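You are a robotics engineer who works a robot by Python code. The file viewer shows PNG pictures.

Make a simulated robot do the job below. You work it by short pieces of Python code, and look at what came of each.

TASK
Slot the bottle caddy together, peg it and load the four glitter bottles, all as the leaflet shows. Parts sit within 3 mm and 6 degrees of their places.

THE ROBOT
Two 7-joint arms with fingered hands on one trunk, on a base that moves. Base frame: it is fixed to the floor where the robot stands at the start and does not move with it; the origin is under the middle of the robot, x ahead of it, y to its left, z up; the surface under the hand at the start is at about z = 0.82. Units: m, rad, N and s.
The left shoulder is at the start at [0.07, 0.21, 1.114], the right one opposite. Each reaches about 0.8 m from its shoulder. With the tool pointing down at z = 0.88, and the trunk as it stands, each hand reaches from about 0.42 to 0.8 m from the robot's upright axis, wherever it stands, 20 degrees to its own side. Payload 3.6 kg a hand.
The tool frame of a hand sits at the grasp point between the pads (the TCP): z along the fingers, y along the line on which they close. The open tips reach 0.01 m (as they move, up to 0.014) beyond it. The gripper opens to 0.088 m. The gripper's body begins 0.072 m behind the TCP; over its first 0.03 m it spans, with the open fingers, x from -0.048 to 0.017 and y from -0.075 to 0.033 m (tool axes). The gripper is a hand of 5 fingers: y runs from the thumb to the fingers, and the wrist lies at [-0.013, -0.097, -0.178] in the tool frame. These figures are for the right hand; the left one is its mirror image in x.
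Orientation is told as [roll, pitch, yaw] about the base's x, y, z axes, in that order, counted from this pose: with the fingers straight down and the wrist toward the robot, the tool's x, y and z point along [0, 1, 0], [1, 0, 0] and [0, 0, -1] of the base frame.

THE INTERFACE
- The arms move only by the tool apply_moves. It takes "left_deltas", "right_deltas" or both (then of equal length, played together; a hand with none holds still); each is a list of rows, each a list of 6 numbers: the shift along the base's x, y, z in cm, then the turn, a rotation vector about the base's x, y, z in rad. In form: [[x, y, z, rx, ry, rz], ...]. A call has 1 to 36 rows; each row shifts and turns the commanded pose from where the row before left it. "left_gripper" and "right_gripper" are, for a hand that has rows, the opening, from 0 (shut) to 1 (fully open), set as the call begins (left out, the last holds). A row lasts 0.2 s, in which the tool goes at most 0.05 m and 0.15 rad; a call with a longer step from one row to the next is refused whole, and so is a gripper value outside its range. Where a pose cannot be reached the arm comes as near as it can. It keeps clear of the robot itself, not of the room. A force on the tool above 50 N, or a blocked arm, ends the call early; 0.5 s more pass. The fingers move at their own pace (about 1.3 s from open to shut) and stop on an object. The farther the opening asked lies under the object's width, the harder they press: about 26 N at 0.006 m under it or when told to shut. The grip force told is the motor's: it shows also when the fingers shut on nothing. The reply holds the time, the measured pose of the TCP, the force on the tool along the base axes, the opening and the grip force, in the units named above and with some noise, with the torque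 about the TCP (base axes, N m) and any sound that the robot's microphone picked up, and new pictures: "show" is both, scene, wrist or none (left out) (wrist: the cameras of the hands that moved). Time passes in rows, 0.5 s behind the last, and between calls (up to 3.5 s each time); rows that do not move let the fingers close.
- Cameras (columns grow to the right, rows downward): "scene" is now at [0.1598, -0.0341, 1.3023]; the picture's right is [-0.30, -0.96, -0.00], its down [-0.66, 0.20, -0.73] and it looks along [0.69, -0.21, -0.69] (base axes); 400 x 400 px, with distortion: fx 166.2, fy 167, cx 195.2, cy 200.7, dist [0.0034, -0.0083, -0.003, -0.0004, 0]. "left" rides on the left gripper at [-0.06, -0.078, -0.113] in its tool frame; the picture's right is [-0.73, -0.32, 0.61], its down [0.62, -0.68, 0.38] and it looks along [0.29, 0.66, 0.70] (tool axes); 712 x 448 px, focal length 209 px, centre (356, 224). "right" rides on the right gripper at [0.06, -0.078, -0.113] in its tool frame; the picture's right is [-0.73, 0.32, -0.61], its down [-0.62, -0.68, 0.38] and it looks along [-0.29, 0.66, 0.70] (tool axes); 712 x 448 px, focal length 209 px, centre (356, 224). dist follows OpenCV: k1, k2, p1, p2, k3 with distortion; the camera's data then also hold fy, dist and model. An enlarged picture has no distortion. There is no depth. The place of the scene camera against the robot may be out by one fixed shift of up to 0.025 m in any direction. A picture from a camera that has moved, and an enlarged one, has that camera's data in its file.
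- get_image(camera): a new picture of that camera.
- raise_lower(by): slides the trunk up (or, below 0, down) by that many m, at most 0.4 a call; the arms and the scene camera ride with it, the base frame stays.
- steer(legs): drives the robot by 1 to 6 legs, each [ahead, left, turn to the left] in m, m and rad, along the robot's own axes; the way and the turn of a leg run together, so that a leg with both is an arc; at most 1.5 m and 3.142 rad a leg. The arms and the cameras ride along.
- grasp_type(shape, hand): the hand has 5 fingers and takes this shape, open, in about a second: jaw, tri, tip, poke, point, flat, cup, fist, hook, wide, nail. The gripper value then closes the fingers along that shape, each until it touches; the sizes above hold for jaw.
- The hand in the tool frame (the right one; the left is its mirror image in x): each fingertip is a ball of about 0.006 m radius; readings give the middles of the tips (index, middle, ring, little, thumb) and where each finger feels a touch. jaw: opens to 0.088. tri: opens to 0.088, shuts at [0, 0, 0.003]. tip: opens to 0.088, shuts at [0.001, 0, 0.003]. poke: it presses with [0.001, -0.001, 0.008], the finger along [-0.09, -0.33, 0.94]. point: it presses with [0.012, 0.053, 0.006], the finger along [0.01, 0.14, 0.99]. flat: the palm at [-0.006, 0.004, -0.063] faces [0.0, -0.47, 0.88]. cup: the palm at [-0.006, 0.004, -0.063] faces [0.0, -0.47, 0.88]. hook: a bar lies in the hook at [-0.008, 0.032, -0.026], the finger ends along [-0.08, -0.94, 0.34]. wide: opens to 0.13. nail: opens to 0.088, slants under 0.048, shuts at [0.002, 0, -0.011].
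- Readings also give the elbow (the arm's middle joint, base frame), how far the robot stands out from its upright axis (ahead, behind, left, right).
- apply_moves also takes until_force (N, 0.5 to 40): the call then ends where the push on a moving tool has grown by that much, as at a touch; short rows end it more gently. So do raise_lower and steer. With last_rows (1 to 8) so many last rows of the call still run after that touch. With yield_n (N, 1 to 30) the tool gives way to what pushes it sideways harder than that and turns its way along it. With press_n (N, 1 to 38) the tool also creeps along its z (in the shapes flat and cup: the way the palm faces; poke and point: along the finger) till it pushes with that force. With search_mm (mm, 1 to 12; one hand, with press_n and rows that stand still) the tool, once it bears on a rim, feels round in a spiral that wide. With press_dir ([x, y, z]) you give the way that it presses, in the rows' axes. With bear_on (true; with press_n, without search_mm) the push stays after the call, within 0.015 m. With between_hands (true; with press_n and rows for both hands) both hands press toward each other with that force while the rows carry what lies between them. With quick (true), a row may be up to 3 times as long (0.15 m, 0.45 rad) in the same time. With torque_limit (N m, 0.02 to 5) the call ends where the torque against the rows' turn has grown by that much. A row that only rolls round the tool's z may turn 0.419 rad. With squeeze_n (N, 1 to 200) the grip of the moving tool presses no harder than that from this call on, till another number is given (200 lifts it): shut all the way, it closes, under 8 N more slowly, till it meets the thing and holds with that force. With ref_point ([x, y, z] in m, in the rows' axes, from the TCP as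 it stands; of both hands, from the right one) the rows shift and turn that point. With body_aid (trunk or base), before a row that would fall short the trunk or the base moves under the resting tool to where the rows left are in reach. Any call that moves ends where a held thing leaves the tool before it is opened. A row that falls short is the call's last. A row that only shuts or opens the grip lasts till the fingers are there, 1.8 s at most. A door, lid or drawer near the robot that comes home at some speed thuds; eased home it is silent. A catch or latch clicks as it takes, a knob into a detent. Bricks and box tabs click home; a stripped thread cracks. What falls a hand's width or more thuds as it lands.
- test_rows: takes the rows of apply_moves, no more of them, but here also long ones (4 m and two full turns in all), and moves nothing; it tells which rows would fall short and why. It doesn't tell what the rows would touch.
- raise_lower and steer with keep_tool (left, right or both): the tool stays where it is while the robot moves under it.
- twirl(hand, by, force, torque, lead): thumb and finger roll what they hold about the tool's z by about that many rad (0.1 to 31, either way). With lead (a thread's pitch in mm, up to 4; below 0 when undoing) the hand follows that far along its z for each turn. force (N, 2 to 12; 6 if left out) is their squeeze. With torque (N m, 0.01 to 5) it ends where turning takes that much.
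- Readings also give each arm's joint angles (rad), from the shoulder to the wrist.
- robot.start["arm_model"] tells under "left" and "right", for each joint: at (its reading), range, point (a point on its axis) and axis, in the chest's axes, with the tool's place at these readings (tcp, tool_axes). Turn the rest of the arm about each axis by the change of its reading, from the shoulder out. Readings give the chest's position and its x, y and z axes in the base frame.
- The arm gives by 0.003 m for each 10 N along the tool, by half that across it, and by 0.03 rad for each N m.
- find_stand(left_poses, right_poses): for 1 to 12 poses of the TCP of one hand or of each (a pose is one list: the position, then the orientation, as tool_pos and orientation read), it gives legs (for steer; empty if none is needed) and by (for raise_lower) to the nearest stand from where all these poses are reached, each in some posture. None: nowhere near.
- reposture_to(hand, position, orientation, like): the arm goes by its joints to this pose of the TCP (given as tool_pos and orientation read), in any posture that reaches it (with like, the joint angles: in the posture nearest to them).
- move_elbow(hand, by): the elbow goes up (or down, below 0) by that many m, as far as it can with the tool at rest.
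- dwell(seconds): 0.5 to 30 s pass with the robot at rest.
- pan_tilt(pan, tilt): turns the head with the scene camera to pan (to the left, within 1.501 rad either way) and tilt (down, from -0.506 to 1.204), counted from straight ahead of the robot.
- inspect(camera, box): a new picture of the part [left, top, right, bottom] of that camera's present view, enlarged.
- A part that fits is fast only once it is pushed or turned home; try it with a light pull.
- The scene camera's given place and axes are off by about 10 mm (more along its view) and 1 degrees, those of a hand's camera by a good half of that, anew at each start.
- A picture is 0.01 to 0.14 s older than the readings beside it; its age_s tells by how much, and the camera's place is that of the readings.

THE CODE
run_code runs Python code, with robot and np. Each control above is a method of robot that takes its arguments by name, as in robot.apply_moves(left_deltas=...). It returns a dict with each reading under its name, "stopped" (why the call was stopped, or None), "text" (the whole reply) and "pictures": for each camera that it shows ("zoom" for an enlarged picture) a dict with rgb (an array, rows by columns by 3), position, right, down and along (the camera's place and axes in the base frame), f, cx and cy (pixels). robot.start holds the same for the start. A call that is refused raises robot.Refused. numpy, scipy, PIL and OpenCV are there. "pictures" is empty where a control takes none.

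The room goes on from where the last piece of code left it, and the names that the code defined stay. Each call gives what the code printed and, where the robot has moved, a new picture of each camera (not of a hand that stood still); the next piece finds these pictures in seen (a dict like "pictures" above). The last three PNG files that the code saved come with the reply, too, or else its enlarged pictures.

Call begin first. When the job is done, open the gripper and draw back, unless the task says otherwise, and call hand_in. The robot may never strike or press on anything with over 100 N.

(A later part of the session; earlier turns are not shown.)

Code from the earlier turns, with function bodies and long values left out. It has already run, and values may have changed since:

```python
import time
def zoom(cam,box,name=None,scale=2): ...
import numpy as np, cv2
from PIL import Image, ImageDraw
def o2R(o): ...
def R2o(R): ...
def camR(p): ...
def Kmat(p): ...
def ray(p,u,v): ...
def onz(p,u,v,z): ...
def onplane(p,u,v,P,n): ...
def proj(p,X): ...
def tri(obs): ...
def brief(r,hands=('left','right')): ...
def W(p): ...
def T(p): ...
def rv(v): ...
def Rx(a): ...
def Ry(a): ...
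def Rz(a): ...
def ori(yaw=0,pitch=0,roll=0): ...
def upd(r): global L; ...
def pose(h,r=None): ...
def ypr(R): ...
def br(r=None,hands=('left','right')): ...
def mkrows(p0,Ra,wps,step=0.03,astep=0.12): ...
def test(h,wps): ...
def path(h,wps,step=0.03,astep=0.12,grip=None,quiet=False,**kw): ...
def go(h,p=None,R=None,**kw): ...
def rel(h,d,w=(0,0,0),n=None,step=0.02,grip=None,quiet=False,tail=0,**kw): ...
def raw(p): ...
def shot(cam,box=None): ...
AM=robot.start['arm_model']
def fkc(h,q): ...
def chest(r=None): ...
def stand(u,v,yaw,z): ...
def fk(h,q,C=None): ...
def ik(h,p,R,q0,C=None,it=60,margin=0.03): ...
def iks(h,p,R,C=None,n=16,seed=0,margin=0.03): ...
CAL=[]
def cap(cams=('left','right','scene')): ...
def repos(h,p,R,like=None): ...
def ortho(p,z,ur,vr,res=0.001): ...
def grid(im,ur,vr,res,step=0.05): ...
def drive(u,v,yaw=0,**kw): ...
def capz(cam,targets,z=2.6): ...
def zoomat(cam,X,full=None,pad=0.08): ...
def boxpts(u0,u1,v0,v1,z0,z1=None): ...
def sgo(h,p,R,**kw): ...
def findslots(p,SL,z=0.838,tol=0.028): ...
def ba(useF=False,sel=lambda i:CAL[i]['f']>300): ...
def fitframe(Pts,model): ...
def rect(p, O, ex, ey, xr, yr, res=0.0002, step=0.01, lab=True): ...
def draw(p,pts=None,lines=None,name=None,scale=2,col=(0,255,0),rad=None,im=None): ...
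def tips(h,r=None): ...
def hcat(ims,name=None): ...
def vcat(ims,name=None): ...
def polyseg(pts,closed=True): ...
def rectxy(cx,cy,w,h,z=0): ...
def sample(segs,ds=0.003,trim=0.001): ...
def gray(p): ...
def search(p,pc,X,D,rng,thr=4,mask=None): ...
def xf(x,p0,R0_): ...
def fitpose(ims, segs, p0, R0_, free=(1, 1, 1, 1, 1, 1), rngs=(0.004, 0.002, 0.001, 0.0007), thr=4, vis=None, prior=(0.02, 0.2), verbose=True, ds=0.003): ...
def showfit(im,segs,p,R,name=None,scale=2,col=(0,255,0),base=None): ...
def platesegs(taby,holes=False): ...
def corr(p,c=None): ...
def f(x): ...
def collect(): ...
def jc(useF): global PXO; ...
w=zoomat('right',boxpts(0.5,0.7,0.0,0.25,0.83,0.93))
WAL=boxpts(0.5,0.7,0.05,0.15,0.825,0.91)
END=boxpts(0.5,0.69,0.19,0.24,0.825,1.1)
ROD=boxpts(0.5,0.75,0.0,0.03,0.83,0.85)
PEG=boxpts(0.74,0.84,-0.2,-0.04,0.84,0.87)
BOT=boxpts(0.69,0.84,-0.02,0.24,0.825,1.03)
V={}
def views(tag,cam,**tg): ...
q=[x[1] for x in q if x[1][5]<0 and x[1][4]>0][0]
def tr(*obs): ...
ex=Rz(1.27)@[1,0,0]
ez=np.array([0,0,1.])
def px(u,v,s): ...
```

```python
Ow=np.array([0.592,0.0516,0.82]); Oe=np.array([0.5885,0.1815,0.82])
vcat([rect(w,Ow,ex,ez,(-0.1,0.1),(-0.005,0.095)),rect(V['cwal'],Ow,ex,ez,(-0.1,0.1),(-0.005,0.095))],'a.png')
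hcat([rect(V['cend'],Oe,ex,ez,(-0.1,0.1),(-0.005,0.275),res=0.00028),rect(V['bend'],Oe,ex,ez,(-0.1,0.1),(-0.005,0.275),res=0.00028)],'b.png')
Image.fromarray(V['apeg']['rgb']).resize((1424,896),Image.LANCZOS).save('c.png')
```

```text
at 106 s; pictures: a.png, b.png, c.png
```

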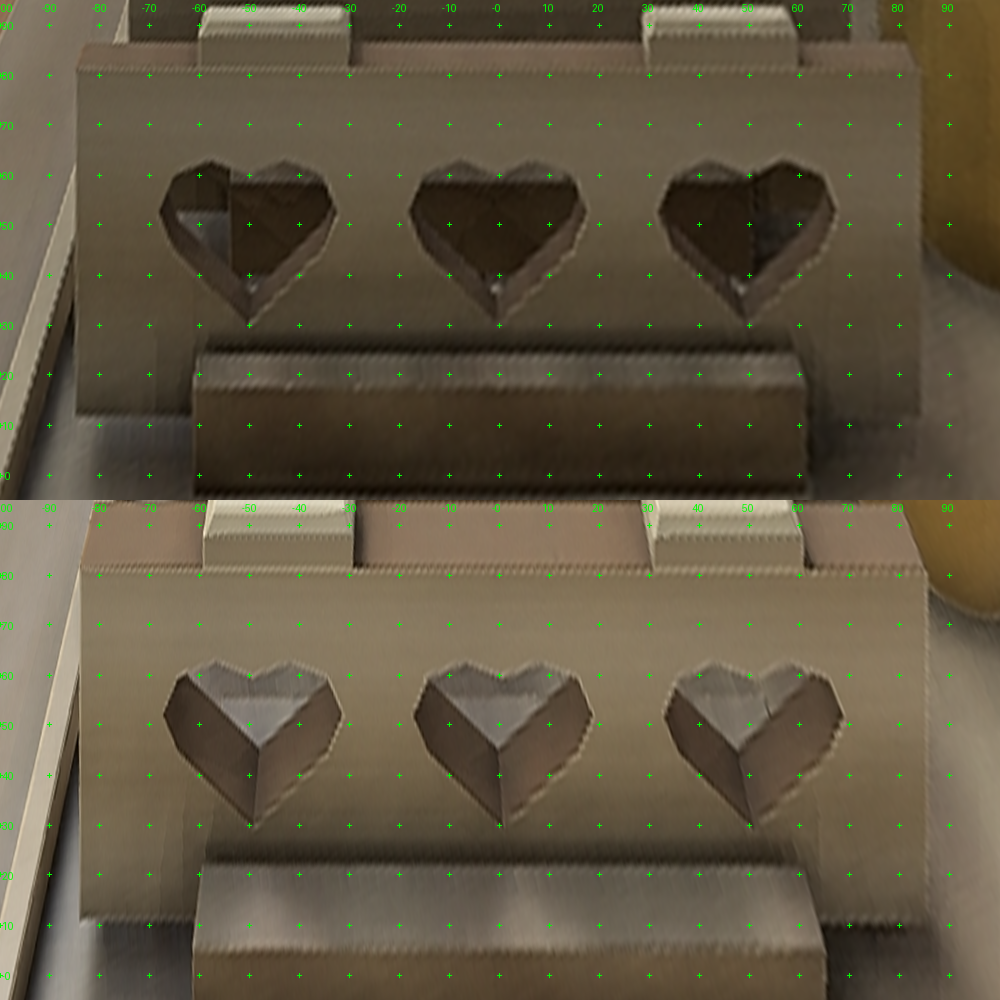

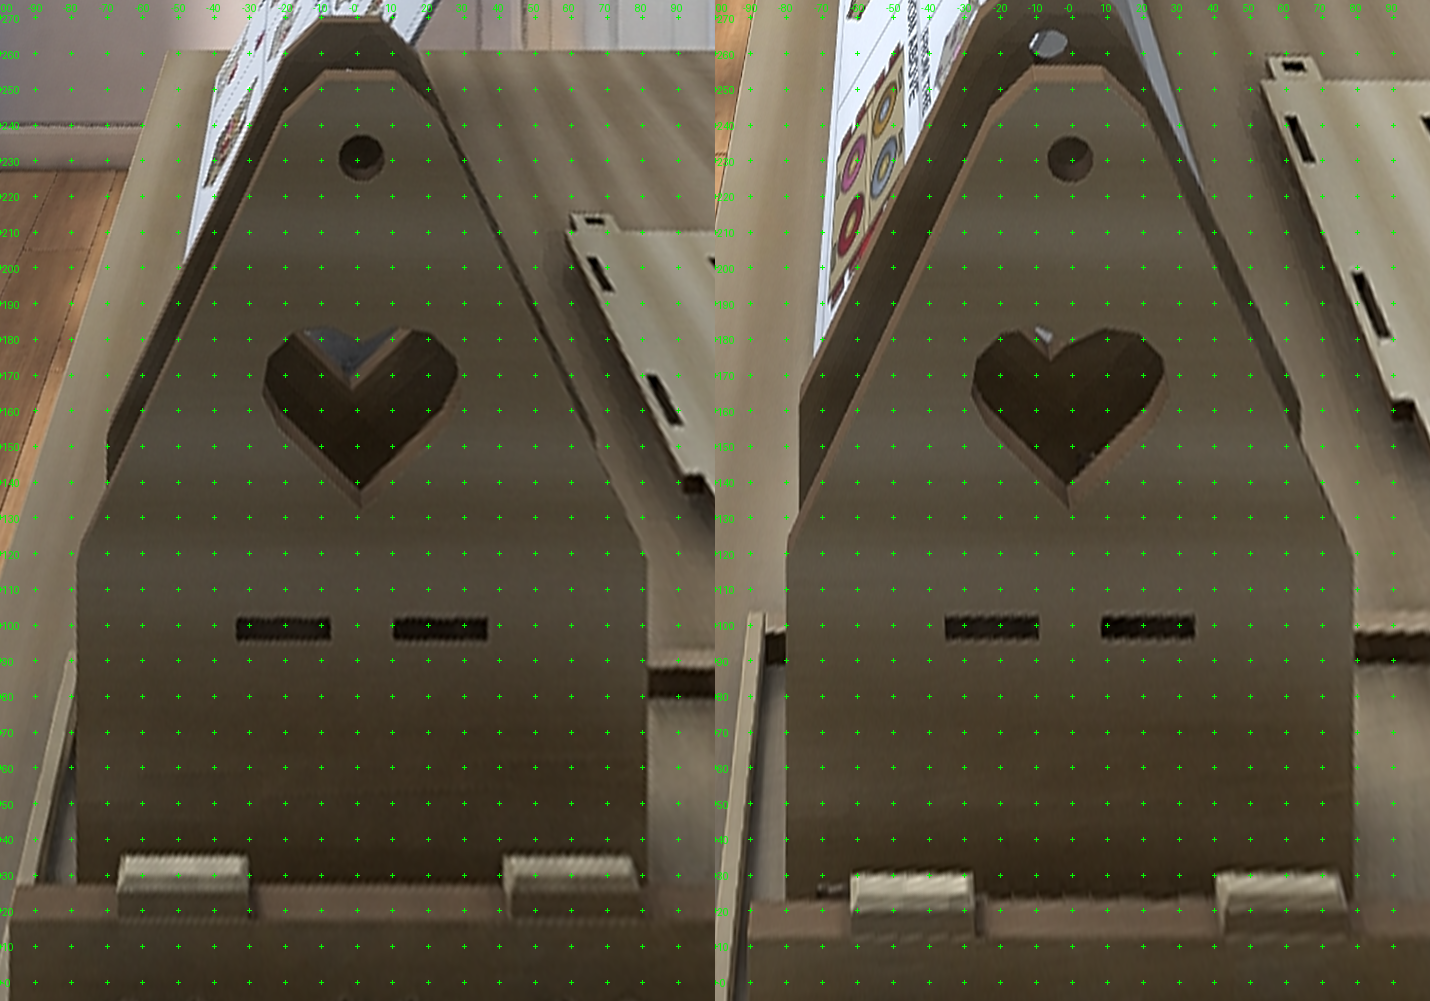

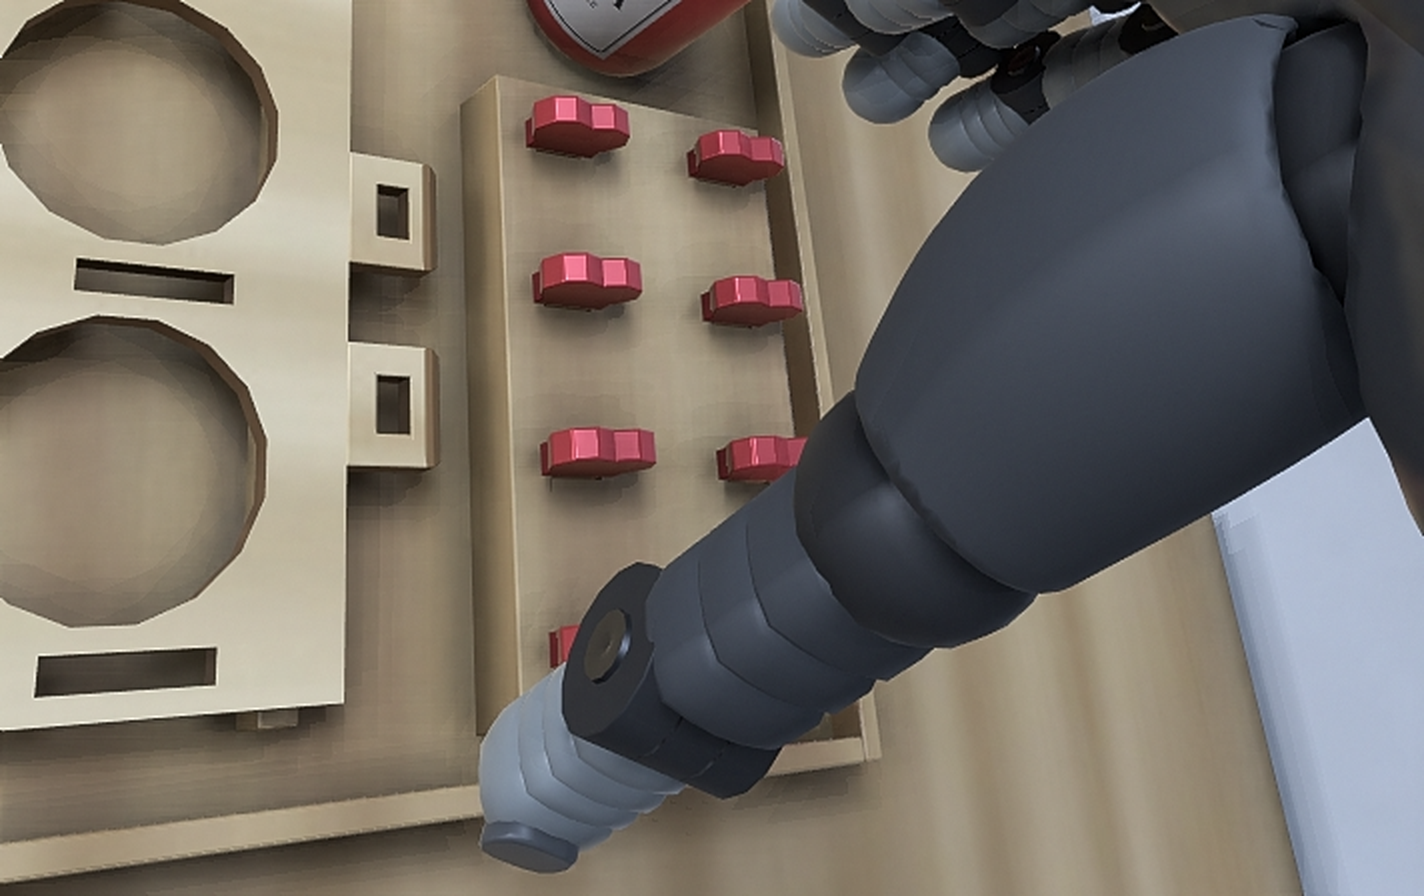

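```python
go('right',[0.66,0.0,1.25],ori(75,-5))
sgo('right',[0.66,0.1,1.38],ori(90,0))
upd(robot.pan_tilt(pan=-0.25,tilt=0.2))
for sh in ['tip','tri','nail']:
    r=upd(robot.grasp_type(shape=sh,hand='right')); print(sh,r['right_finger_gap'],r['right_fingertips'])
    for g in [0.4,0.2,0.0]:
        r=rel('right',[0,0,0],n=3,grip=g,quiet=True); print('  ',g,r['right_finger_gap'],r['right_fingertips'])
        if g==0.2:
            p,R=pose('right'); V['h'+sh]=zoomat('scene',p+np.array([[0,0.04,0.02],[0,-0.06,0.02],[0,-0.06,-0.12],[0,0.04,-0.12]])@R.T)
            V['H'+sh]=zoomat('scene',p+np.array([[0,0.04,0.02],[0,-0.16,0.02],[0,-0.16,-0.25],[0,0.04,-0.25]])@R.T)
            V['r'+sh]=shot('right',[290,170,468,330])
p,R=pose('right')
hcat([rect(V['h'+sh],p,R[:,1],-R[:,2],(-0.08,0.06),(-0.025,0.13),res=0.0003) for sh in ['tip','tri','nail']],'a.png')
rect(V['Htip'],p,R[:,1],-R[:,2],(-0.2,0.06),(-0.025,0.27),res=0.0004,step=0.02).save('b.png')
vcat([Image.fromarray(V['r'+sh]['rgb']) for sh in ['tip','tri','nail']],'c.png');
```

```text
t=108.1 stop=None baseT=(0.122,0.148,-0.1) chest_z=1.3138
 right: p=[0.6591 0.0012 1.2493] ypr=[75.1 -4.8  0.1] F=[-0.   0.5 -0.4] M=[ 0.01 -0.03 -0.02] gap=0.0874 gf=0.1 el=[ 0.408 -0.278  1.354] q=[ 1.74  0.88 -1.49  1.59  2.09 -1.17 -0.62]
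t=110.7 stop=None baseT=(0.122,0.148,-0.1) chest_z=1.3099
 right: p=[0.6607 0.1001 1.38  ] ypr=[89.8 -0.1 -0.3] F=[-0.2  0.2 -0.5] M=[ 0.01  0.02 -0.01] gap=0.0874 gf=0.1 el=[ 0.442 -0.156  1.467] q=[ 2.16  0.41 -1.77  1.1   2.51 -1.41 -0.83]
tip 0.088 [[0.0, 0.0486, 0.002], [-0.0078, -0.0028, -0.0365], [-0.0215, -0.0063, -0.044], [-0.0306, -0.0067, -0.0463], [-0.0005, -0.0499, 0.0003]]
   0.4 0.0347 [[-0.0009, 0.0234, 0.0025], [-0.0079, -0.0031, -0.0401], [-0.0205, -0.0061, -0.0456], [-0.0299, -0.007, -0.0523], [0.0001, -0.0237, 0.0024]]
   0.2 0.018 [[-0.0001, 0.0133, 0.003], [-0.0077, -0.0026, -0.039], [-0.0205, -0.0061, -0.0456], [-0.0316, -0.0069, -0.0523], [-0.0012, -0.0148, 0.003]]
   0.0 0.0001 [[0.0049, -0.0133, -0.0055], [-0.0081, -0.0001, -0.0438], [-0.0208, -0.0057, -0.0507], [-0.0299, -0.0068, -0.0555], [-0.0034, 0.0114, -0.0042]]
tri 0.0814 [[0.0066, 0.0449, 0.0039], [-0.0077, 0.0467, 0.0044], [-0.0211, -0.0057, -0.0486], [-0.0316, -0.0071, -0.0532], [-0.0024, -0.0439, 0.0032]]
   0.4 0.0345 [[0.0069, 0.0229, 0.0029], [-0.0058, 0.0234, 0.0036], [-0.0202, -0.0062, -0.0453], [-0.0309, -0.0067, -0.0506], [-0.0004, -0.0238, 0.0012]]
   0.2 0.0156 [[0.0066, 0.0138, 0.0038], [-0.007, 0.0125, 0.0026], [-0.0212, -0.0061, -0.0468], [-0.0296, -0.0065, -0.0519], [0.0006, -0.0123, 0.0024]]
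   0.0 0.0 [[0.0063, -0.0024, 0.0024], [-0.0074, -0.0002, 0.0024], [-0.0215, -0.0063, -0.0512], [-0.0298, -0.0062, -0.0556], [-0.0001, -0.0002, 0.001]]
nail 0.0791 [[0.002, 0.0453, 0.0032], [-0.0081, -0.0055, -0.0375], [-0.0207, -0.0051, -0.0492], [-0.0314, -0.0059, -0.054], [0.0005, -0.0463, 0.0015]]
   0.4 0.0354 [[0.0012, 0.0241, -0.0113], [-0.0076, -0.0032, -0.0391], [-0.0209, -0.0056, -0.0456], [-0.0308, -0.0072, -0.0521], [0.0012, -0.0234, -0.0117]]
   0.2 0.0182 [[0.0017, 0.0149, -0.0098], [-0.007, -0.0025, -0.0389], [-0.0209, -0.0056, -0.0456], [-0.0308, -0.0072, -0.0521], [0.0023, -0.0167, -0.0127]]
   0.0 0.0 [[0.0046, 0.0024, -0.0116], [-0.007, -0.0034, -0.045], [-0.0215, -0.0065, -0.0507], [-0.03, -0.0072, -0.0558], [0.0008, -0.0046, -0.0122]]
at 131 s; pictures: scene, right, a.png, b.png, c.png
```

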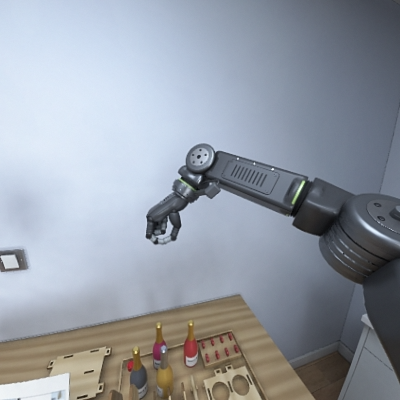

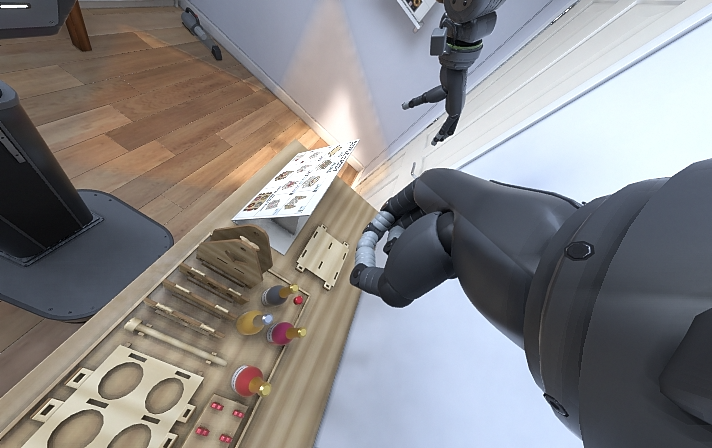

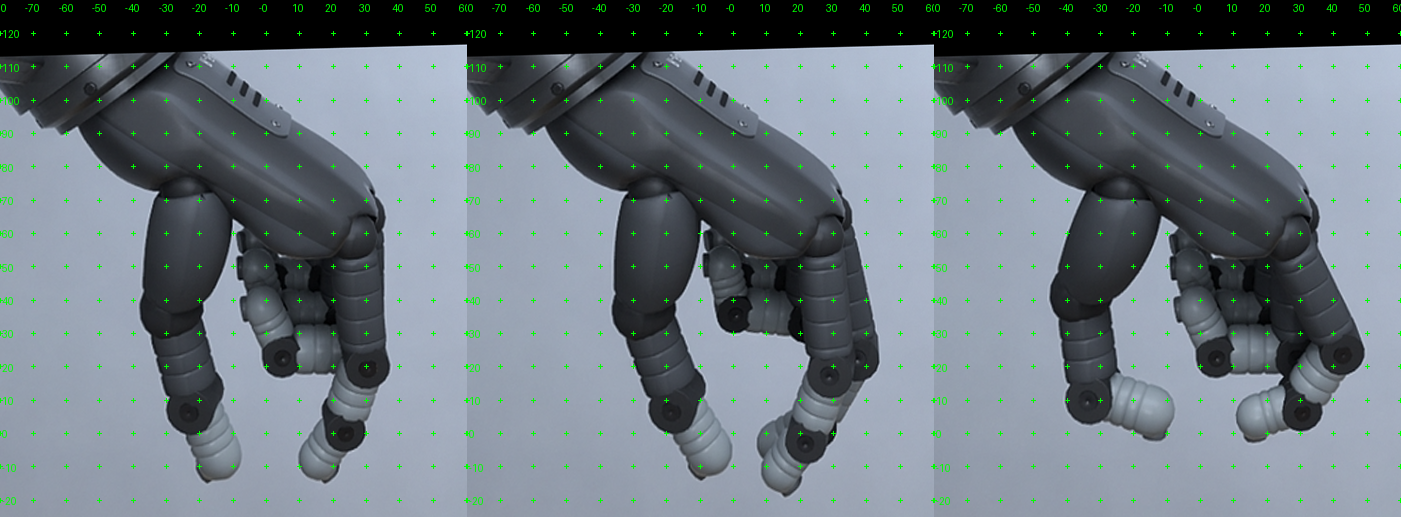

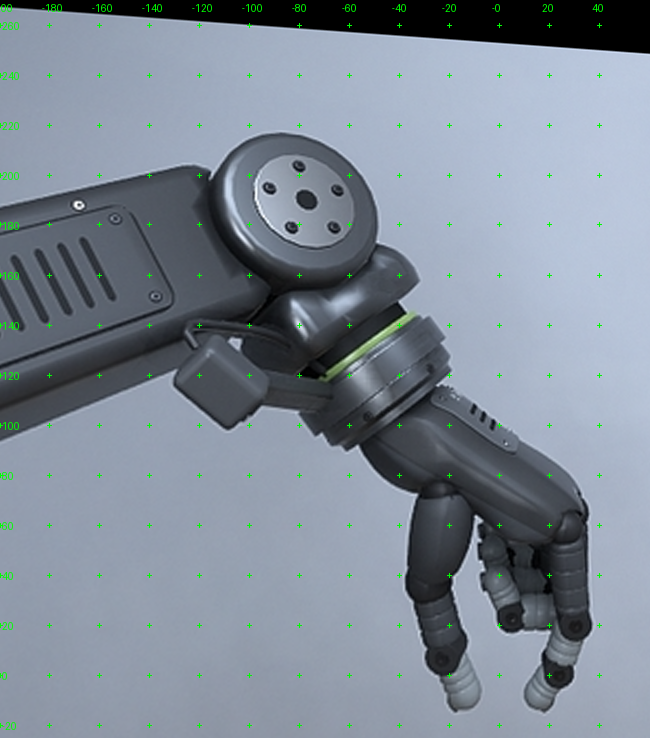

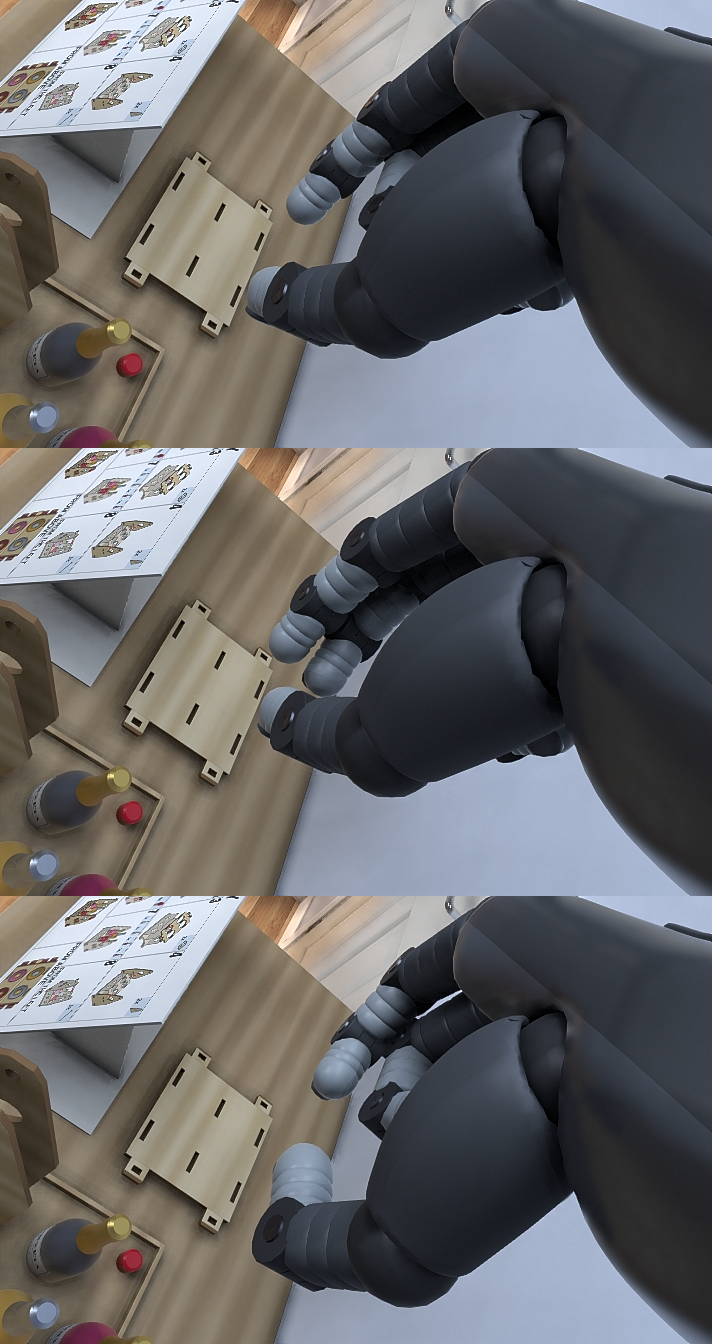

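```python
upd(robot.grasp_type(shape='tri',hand='right'))
views('d','right',bot=BOT,wal=WAL)
print('silver',tr((V['cbot'],384,100),(V['bend'],*px(1096,653,2)),(V['send'],*px(483,109,2.25))))
print('gold',tr((V['cbot'],370,159),(V['bend'],*px(1085,779,2)),(V['send'],*px(677,112,2.25))))
print('pink',tr((w,*px(1248,305,2)),(V['bend'],*px(1239,789,2))))
print('red',tr((w,*px(1270,454,2)),(V['cbot'],446,316)))
print('table corners',T(onz(corr(CAL[16]),409,302,0.817)),T(onz(corr(CAL[16]),215,16,0.817)),T(onz(corr(V['bend']),*px(416,13,2),0.817)),T(onz(corr(V['bend']),*px(1190,405,2),0.817)),T(onz(corr(CAL[12]),286,391,0.817)))
rect(V['d'],[0.122,0.148,0.22],[0,-1,0],[1,0,0],(-0.45,0.45),(-0.4,0.45),res=0.001,step=0.05).save('a.png')
rect(CAL[27],[0.122,0.148,0.22],[0,-1,0],[1,0,0],(-0.45,0.45),(-0.4,0.45),res=0.001,step=0.05).save('b.png')
Ob=np.array([0.79,0.003,0.82])
rect(w,Ob,[1,0,0],ez,(-0.05,0.05),(-0.01,0.2),res=0.00025).save('c.png')
```

```text
silver (array([0.7315, 0.1889, 1.0028]), [2.1, 2.6, 1.5])
gold (array([0.7137, 0.1075, 1.0045]), [1.7, 2.4, 1.2])
pink (array([0.7953, 0.1193, 1.0027]), [0.0, 0.0])
red (array([0.7795, 0.0063, 1.0044]), [1.9, 1.9])
table corners [ 1.0459 -0.3486  0.817 ] [1.0173 0.8257 0.817 ] [0.435 0.809 0.817] [1.013  0.8227 0.817 ] [ 0.4612 -0.3602  0.817 ]
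at 133 s; pictures: scene, right, a.png, b.png, c.png
```

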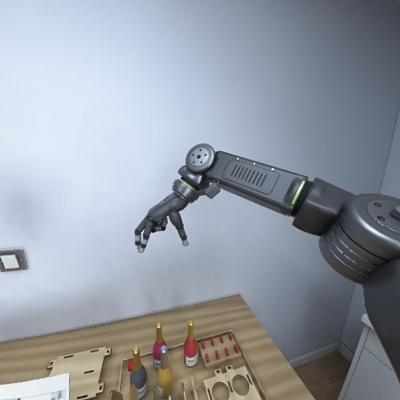

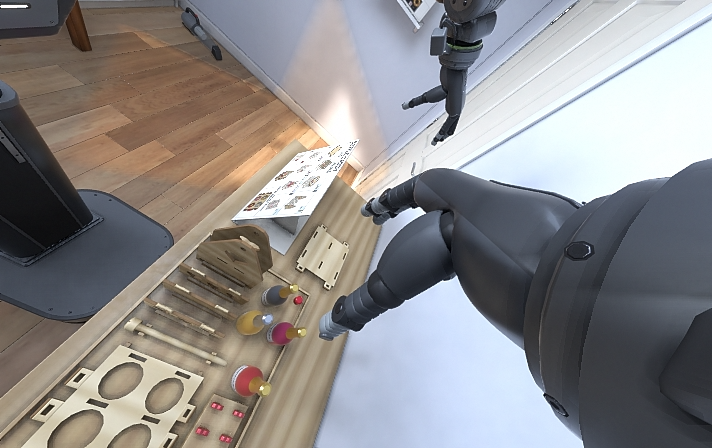

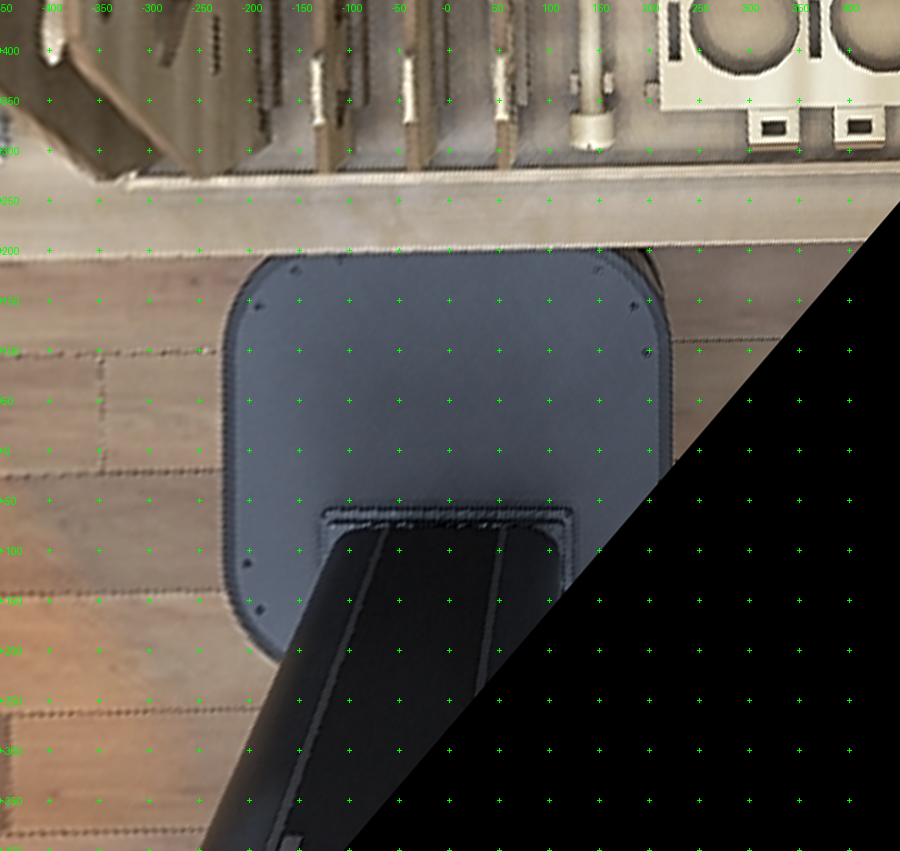

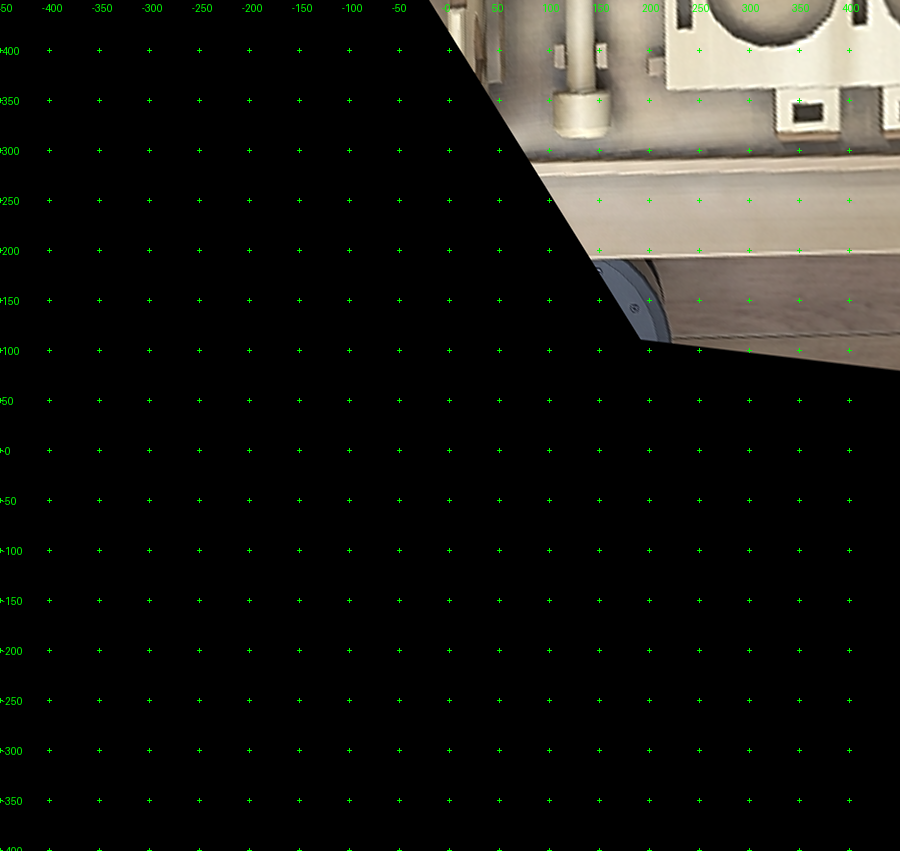

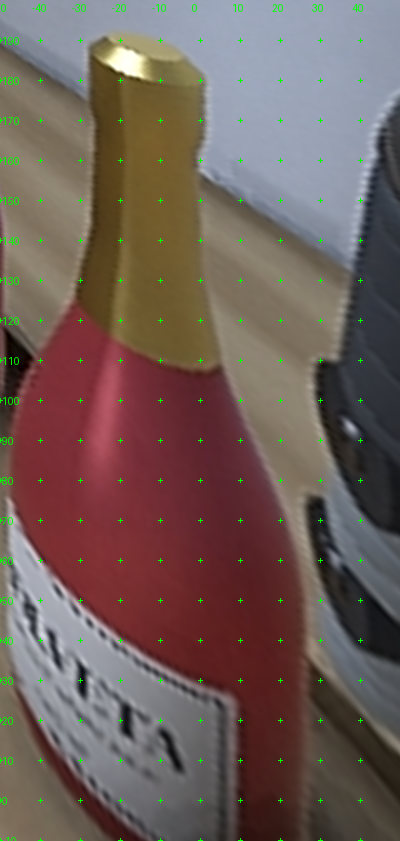

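```python
open('/workdir/c.py','w').write('''
def bfk(h,Q):
    m=AM[h]; N=len(Q); R=np.tile(np.eye(3),(N,1,1)); t=np.zeros((N,3)); pts=np.zeros((N,7,3)); ax=np.zeros((N,7,3))
    for i in range(7):
        a=np.array(m['axis'][i]); a=a/np.linalg.norm(a); p=np.array(m['point'][i])
        pts[:,i]=R@p+t; ax[:,i]=R@a
        th=(Q[:,i]-m['at'][i])[:,None,None]; K=np.array([[0,-a[2],a[1]],[a[2],0,-a[0]],[-a[1],a[0],0]])
        Ri=np.eye(3)+np.sin(th)*K+(1-np.cos(th))*(K@K)
        t=t+np.einsum('nij,nj->ni',R,p-Ri@p); R=R@Ri
    return R@np.array(m['tcp'])+t,R@np.array(m['tool_axes']).T,pts,ax
def bik(h,Pt,Rt,Q,it=40,margin=0.02):
    rg=np.array(AM[h]['range']); lo=rg[:,0]+margin; hi=rg[:,1]-margin; Q=np.clip(Q,lo,hi); 
    for k in range(it):
        pp,RR,pts,ax=bfk(h,Q); E=Rt@RR.transpose(0,2,1)
        w=0.5*np.stack([E[:,2,1]-E[:,1,2],E[:,0,2]-E[:,2,0],E[:,1,0]-E[:,0,1]],1); s=np.linalg.norm(w,axis=1); c=(np.trace(E,axis1=1,axis2=2)-1)/2
        w*=(np.arctan2(s,c)/(s+1e-9))[:,None]
        e=np.concatenate([Pt-pp,0.2*w],1)
        J=np.concatenate([np.cross(ax,pp[:,None]-pts),0.2*ax],2).transpose(0,2,1); free=np.ones(Q.shape,bool)
        for _ in range(2):
            Jf=J*free[:,None]; dq=np.einsum('nij,ni->nj',Jf,np.linalg.solve(Jf@Jf.transpose(0,2,1)+2e-4*np.eye(6),e[...,None])[...,0])
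            free&=~(((Q<=lo+1e-9)&(dq<0))|((Q>=hi-1e-9)&(dq>0)))
        dq*=np.minimum(1,0.5/(np.abs(dq).max(1)+1e-9))[:,None]; Q=np.clip(Q+dq,lo,hi)
    return Q,np.linalg.norm(e,axis=1),pts
def seg(a,b,r,n): return [list(np.array(a)+(np.array(b)-np.array(a))*t)+[r] for t in np.linspace(0,1,n)]
def handsph(h,shape='tri',gap=0.02,tipsoff=False):
    g=gap/2+0.006
    S=[[-.013,-.047,-.112,.036],[-.013,-.066,-.137,.036],[-.013,-.097,-.178,.048],[.066,-.088,-.121,.024],[.03,-.07,-.115,.014]]
    S+=[[x,-.025,-.088,.02] for x in(0,-.028)]+[[x,0,-.075,.018] for x in(0,-.028)]+[[x,.022,-.062,.013] for x in(.004,-.015,-.034)]
    km=min(-.026,-g-.005)
    S+=seg([.006,-.022,-.066],[.004,km,-.042],.0125,3)+seg([.003,km,-.032],[0,-g-.008,-.008],.008,3)
    n={'tip':1,'nail':1,'tri':2,'jaw':4}[shape]
    xs=[.005,-.009,-.023,-.036] if n>1 else [.002,-.009,-.023,-.036]
    for i,x in enumerate(xs):
        if i<n:
            zz=-.012 if i==3 else 0
            S+=seg([x,.028,-.055],[x,max(.031,g+.01),-.021+zz],.0075,4)+[[x,g+.008,-.004+zz,.007]]
            if not tipsoff: S+=[[x,g,.005+zz,.007]]
        else:
            zz=[0,-.026,-.035,-.043][i]; S+=seg([x,.028,-.055],[x,.028,zz],.0075,3)+seg([x,.016,zz],[x,.003,zz],.0075,2)
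    if not tipsoff: S+=[[0,-g,.005,.0075]]
    S=np.array(S)
    if h=='left': S[:,0]*=-1
    return S
def sdbox(X,c,R,hs):
    d=np.abs((X-np.array(c))@R)-np.array(hs); return np.linalg.norm(np.maximum(d,0),axis=-1)+np.minimum(d.max(-1),0)
def sdcap(X,a,b,r):
    a=np.array(a,float);b=np.array(b,float); t=np.clip((X-a)@(b-a)/((b-a)@(b-a)),0,1); return np.linalg.norm(X-a-t[...,None]*(b-a),axis=-1)-r
def sdpanel(X,c,R):
    # c: middle of the bottom edge; R: x along the width, y the normal
    l=(X-np.array(c))@R; x=np.abs(l[...,0]); z=l[...,2]
    d2=np.maximum.reduce([x-.08,z-.25,-z,(x-.08)*.8963+(z-.119)*.4434]); dy=np.abs(l[...,1])-.003
    return np.hypot(np.maximum(d2,0),np.maximum(dy,0))+np.minimum(np.maximum(d2,dy),0)
def sdbottle(X,c):
    c=np.array(c,float); return np.minimum.reduce([sdcap(X,c+[0,0,.01],c+[0,0,.07],.027),sdcap(X,c+[0,0,.07],c+[0,0,.11],.016),sdcap(X,c+[0,0,.1],c+[0,0,.171],.011)])
ZT=0.817; RY=Rz(1.27)
OB={'table':lambda X:sdbox(X,[.74,.23,.4085],RY,[.292,.59,.4085]),
 'wall':lambda X:(np.array([1.033,.1,0])-X)@RY[:,0],
 'leaf':lambda X:sdbox(X,[.5725,.535,.949],RY@Ry(30),[.003,.212,.152]),
 'strut':lambda X:sdbox(X,[.63,.535,.89],RY,[.055,.14,.075]),
 'tray':lambda X:sdbox(X,[.668,.028,.823],RY,[.174,.23,.008])}
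def setpanel(n,c,R): OB[n]=lambda X,c=np.array(c),R=R:sdpanel(X,c,R)
def setbottle(n,c): OB[n]=lambda X,c=np.array(c):sdbottle(X,c)
def setbox(n,c,R,hs): OB[n]=lambda X,c=np.array(c),R=R,hs=hs:sdbox(X,c,R,hs)
def armsph(pts):
    # pts (N,7,3) in the table frame
    t=np.linspace(0,1,7)[None,:,None]
    ua=pts[:,1:2]+(pts[:,3:4]-pts[:,1:2])*t; fa=pts[:,3:4]+(pts[:,5:6]-pts[:,3:4])*np.linspace(0,1,12)[None,:,None]
    return np.concatenate([ua,fa],1),np.r_[[.06]*7,.06,.058,.055,[.045]*9]
def clear(X,rad,skip=()):
    best=np.full(X.shape[:-2],9.);who=np.zeros(X.shape[:-2],object)
    for n,f in OB.items():
        if n in skip: continue
        d=(f(X)-rad).min(-1); m=d<best; best=np.where(m,d,best); who=np.where(m,n,who)
    return best,who
def hclear(h,p,R,shape='tri',gap=0.02,skip=(),tipsoff=False,top=3):
    S=handsph(h,shape,gap,tipsoff); X=np.array(p)+S[:,:3]@R.T; out=[]
    for n,f in OB.items():
        if n in skip: continue
        d=f(X)-S[:,3]; out.append((round(float(d.min())*1000),n,int(d.argmin())))
    return sorted(out)[:top]
def aclear(h,q=None,C=None):
    q=L[h+'_joint angles'] if q is None else q
    X,rad=armsph(fk(h,q,C)[2][None]); b,wn=clear(X,rad); return round(float(b[0])*1000),wn[0]
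SEEDS=np.array([[a,b,c,1.2,d,e,f] for a,b,c in[(1.0,.6,-1.2),(1.5,.6,-1.7),(2.,.6,-2.1),(1.3,.1,-2.1)] for d,e,f in[(1.8,-.9,-.3),(.9,-.9,1.2)]])
def evalst(h,poses,stands,flip=False):
    # returns per stand and pose: best score, joint margin, clearance, q
    rg=np.array(AM[h]['range']); ns,npz,k=len(stands),len(poses),len(SEEDS)
    Cs=[stand(*s) for s in stands]; c=np.array([x[0] for x in Cs]); Rc=np.array([x[1] for x in Cs])
    P_=np.array([p for p,R in poses],float); R_=np.array([R for p,R in poses])
    Pt=np.einsum('sji,spj->spi',Rc,P_[None]-c[:,None]); Rt=np.einsum('sji,pjk->spik',Rc,R_)
    Pt=np.repeat(Pt.reshape(-1,3),k,0); Rt=np.repeat(Rt.reshape(-1,3,3),k,0)
    Q,e,pts=bik(h,Pt,Rt,np.tile(SEEDS,(ns*npz,1)),it=25)
    pw=np.einsum('sij,snkj->snki',Rc,pts.reshape(ns,-1,7,3))+c[:,None,None]
    X,rad=armsph(pw.reshape(-1,7,3)); cl,_=clear(X,rad)
    mg=np.minimum(Q-rg[:,0],rg[:,1]-Q); mg[:,3]-=0.3; mg=mg.min(1)
    sc=np.minimum(np.minimum(mg,0.5)*0.1,cl)-e*20-(e>2e-3)*0.05-(Q[:,5]>0)*(0 if flip else 0.03)
    sc=sc.reshape(ns,npz,k); b=sc.argmax(2); g=lambda A:np.take_along_axis(A.reshape(ns,npz,k),b[...,None],2)[...,0]
    return g(sc),g(mg),g(cl),np.take_along_axis(Q.reshape(ns,npz,k,7),b[...,None,None],2)[:,:,0]
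def umax(v,yaw):
    a=np.radians(yaw); ext=0.125*(abs(np.cos(a))+abs(np.sin(a)))+0.115
    return 0.453-0.0222*v-ext-0.005
def beststand(h,poses,vs=np.arange(-0.2,0.5,0.1),yaws=(0,15,30,45,60),zs=(1.15,1.27,1.38),dus=(0,),top=5):
    st=[(round(umax(v,y)-du,3),round(float(v),3),y,z) for v in vs for y in yaws for z in zs for du in dus]
    sc,mg,cl,Q=evalst(h,poses,st); o=np.argsort(-(sc.min(1)+0.1*sc.mean(1)))[:top]
    for i in o: print(st[i],'margin',mg[i].round(2),'clear',(cl[i]*1000).round(),'score',(sc[i].min()*1000).round())
    return st[o[0]],Q[o[0]]
''')
exec(open('/workdir/c.py').read())
BOTP=dict(silver=[0.7315,0.1889],gold=[0.7137,0.1075],pink=[0.7953,0.1193],red=[0.7795,0.0063])
for n,c in BOTP.items(): setbottle(n,c+[0.823])
setpanel('endA',[0.5885,0.1845,0.823],RY); setpanel('endB',[0.5875,0.2295,0.823],RY)
for i in range(3): setbox(f'wall{i}',[0.592-0.001*i,0.0546+0.04*i,0.866],RY,[.085,.003,.043])
rect(V['dwal'],[0.592,0.1,0.901],[0,-1,0],[1,0,0],(-0.16,0.11),(-0.11,0.11),res=0.00025).save('a.png')
t0=time.time()
poses=[([0.815,0.41+d,0.9],ori(90)) for d in(-.072,.072)]+[([0.592,0.055,0.9],ori(90)),([0.59,0.135,0.9],ori(90))]
for p,R in poses: print(hclear('right',p,R,skip=('wall0','wall2')))
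beststand('right',poses); print(time.time()-t0)
```

```text
[(34, 'silver', 3), (71, 'table', 40), (81, 'tray', 40)]
[(59, 'strut', 3), (71, 'table', 40), (87, 'leaf', 3)]
[(6, 'wall1', 22), (57, 'tray', 40), (66, 'gold', 37)]
[(5, 'wall1', 17), (8, 'endA', 21), (53, 'endB', 21)]
(np.float64(0.153), 0.4, 30, 1.27) margin [0.52 0.55 0.39 0.36] clear [ 53.  46. 144.  99.] score 36.0
(np.float64(0.147), 0.4, 45, 1.27) margin [0.5  0.64 0.29 0.34] clear [ 63.  56. 144.  99.] score 29.0
(np.float64(0.171), 0.4, 15, 1.27) margin [0.48 0.24 0.49 0.36] clear [ 47.  23. 144.  99.] score 23.0
(np.float64(0.153), 0.4, 30, 1.15) margin [0.47 0.56 0.3  0.18] clear [ 39.  19. 144.  99.] score 18.0
(np.float64(0.15), 0.3, 45, 1.27) margin [0.59 0.7  0.35 0.16] clear [ 64.  50. 144.  99.] score 16.0
1.743828296661377
at 133 s; pictures: a.png
```

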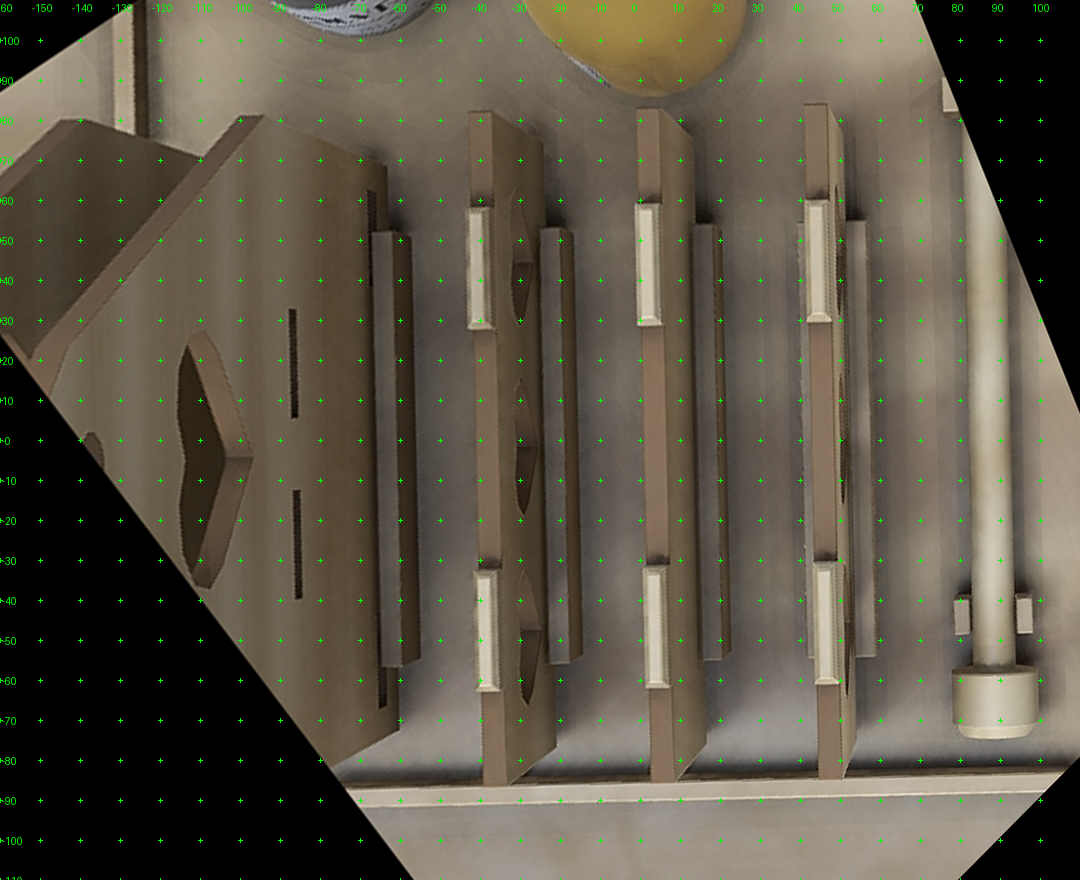

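```python
def rotabout(c,p,R,a): return np.array(c)+Rz(a)@(np.array(p)-np.array(c)),Rz(a)@R
p0=np.array([0.887,0.411,0.90]); cB=[0.815,0.41,0.9]
poses=[rotabout(cB,p0,ori(0),a) for a in(0,45,90)]+[([0.887,0.41,1.15],ori(0)),([0.815,0.338,0.9],ori(90))]
for p,R in poses: print(hclear('right',p,R))
beststand('right',poses,vs=np.arange(0.2,0.75,0.05),yaws=(0,15,30,45,60),zs=(1.2,1.27,1.34))
poses2=[([0.592,0.055,0.9],ori(90)),([0.59,0.135,0.9],ori(90)),([0.592,0.055,1.17],ori(90)),([0.75,0.2,1.17],ori(45))]
print(); beststand('right',poses+poses2,vs=np.arange(0.2,0.75,0.05),yaws=(0,15,30,45,60),zs=(1.2,1.27,1.34));
print(); beststand('right',poses2,vs=np.arange(0.1,0.6,0.05),yaws=(0,15,30,45,60),zs=(1.2,1.27,1.34),dus=(0,0.06));
```

```text
[(71, 'table', 40), (88, 'leaf', 2), (100, 'wall', 21)]
[(65, 'strut', 3), (71, 'table', 40), (94, 'leaf', 3)]
[(58, 'strut', 3), (71, 'table', 40), (86, 'leaf', 3)]
[(100, 'wall', 21), (215, 'leaf', 17), (249, 'strut', 40)]
[(34, 'silver', 3), (71, 'table', 40), (81, 'tray', 40)]
(np.float64(0.152), 0.45, 30, 1.34) margin [0.66 0.62 0.43 0.42 0.43] clear [ 46.  52.  49. 191.  61.] score 42.0
(np.float64(0.153), 0.4, 30, 1.34) margin [0.47 0.54 0.32 0.39 0.48] clear [ 51.  51.  45. 191.  62.] score 32.0
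(np.float64(0.151), 0.5, 30, 1.34) margin [0.66 0.65 0.44 0.42 0.32] clear [ 46.  50.  48. 191.  57.] score 32.0
(np.float64(0.151), 0.5, 30, 1.27) margin [0.38 0.46 0.43 0.31 0.39] clear [ 45.  47.  44. 177.  49.] score 31.0
(np.float64(0.147), 0.4, 45, 1.34) margin [0.69 0.8  0.52 0.3  0.49] clear [ 57.  50.  62. 191.  71.] score 30.0

(np.float64(0.153), 0.4, 30, 1.34) margin [0.47 0.54 0.32 0.39 0.48 0.64 0.54 0.14 0.31] clear [ 51.  51.  45. 191.  62. 144.  99. 286. 237.] score 14.0
(np.float64(0.156), 0.3, 30, 1.27) margin [0.46 0.5  0.31 0.3  0.57 0.31 0.16 0.13 0.23] clear [ 42.  48.  36. 183.  63. 144.  99. 253. 216.] score 13.0
(np.float64(0.154), 0.35, 30, 1.34) margin [0.49 0.4  0.08 0.36 0.48 0.62 0.23 0.23 0.24] clear [ 47.  50.  38. 191.  64. 144.  99. 285. 237.] score 8.0
(np.float64(0.154), 0.35, 30, 1.27) margin [0.52 0.47 0.51 0.27 0.55 0.42 0.25 0.04 0.28] clear [ 44.  52.  43. 185.  55. 144.  99. 254. 214.] score 4.0
(np.float64(0.151), 0.25, 45, 1.27) margin [0.51 0.72 0.56 0.21 0.58 0.23 0.08 0.05 0.13] clear [ 53.  59.  59. 174.  61. 144.  99. 230. 211.] score 5.0

(np.float64(0.146), 0.1, 0, 1.2) margin [0.38 0.46 0.39 0.46] clear [144.  99. 309. 237.] score 38.0
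(np.float64(0.141), 0.3, 0, 1.34) margin [0.59 0.5  0.33 0.56] clear [144.  99. 309. 237.] score 33.0
(np.float64(0.142), 0.25, 0, 1.34) margin [0.67 0.54 0.33 0.59] clear [144.  99. 309. 237.] score 33.0
(np.float64(0.146), 0.1, 0, 1.27) margin [0.5  0.53 0.33 0.5 ] clear [144.  99. 309. 237.] score 33.0
(np.float64(0.144), 0.2, 0, 1.27) margin [0.49 0.49 0.32 0.59] clear [144.  99. 309. 237.] score 32.0
at 133 s; pictures: none, as the robot has not moved
```

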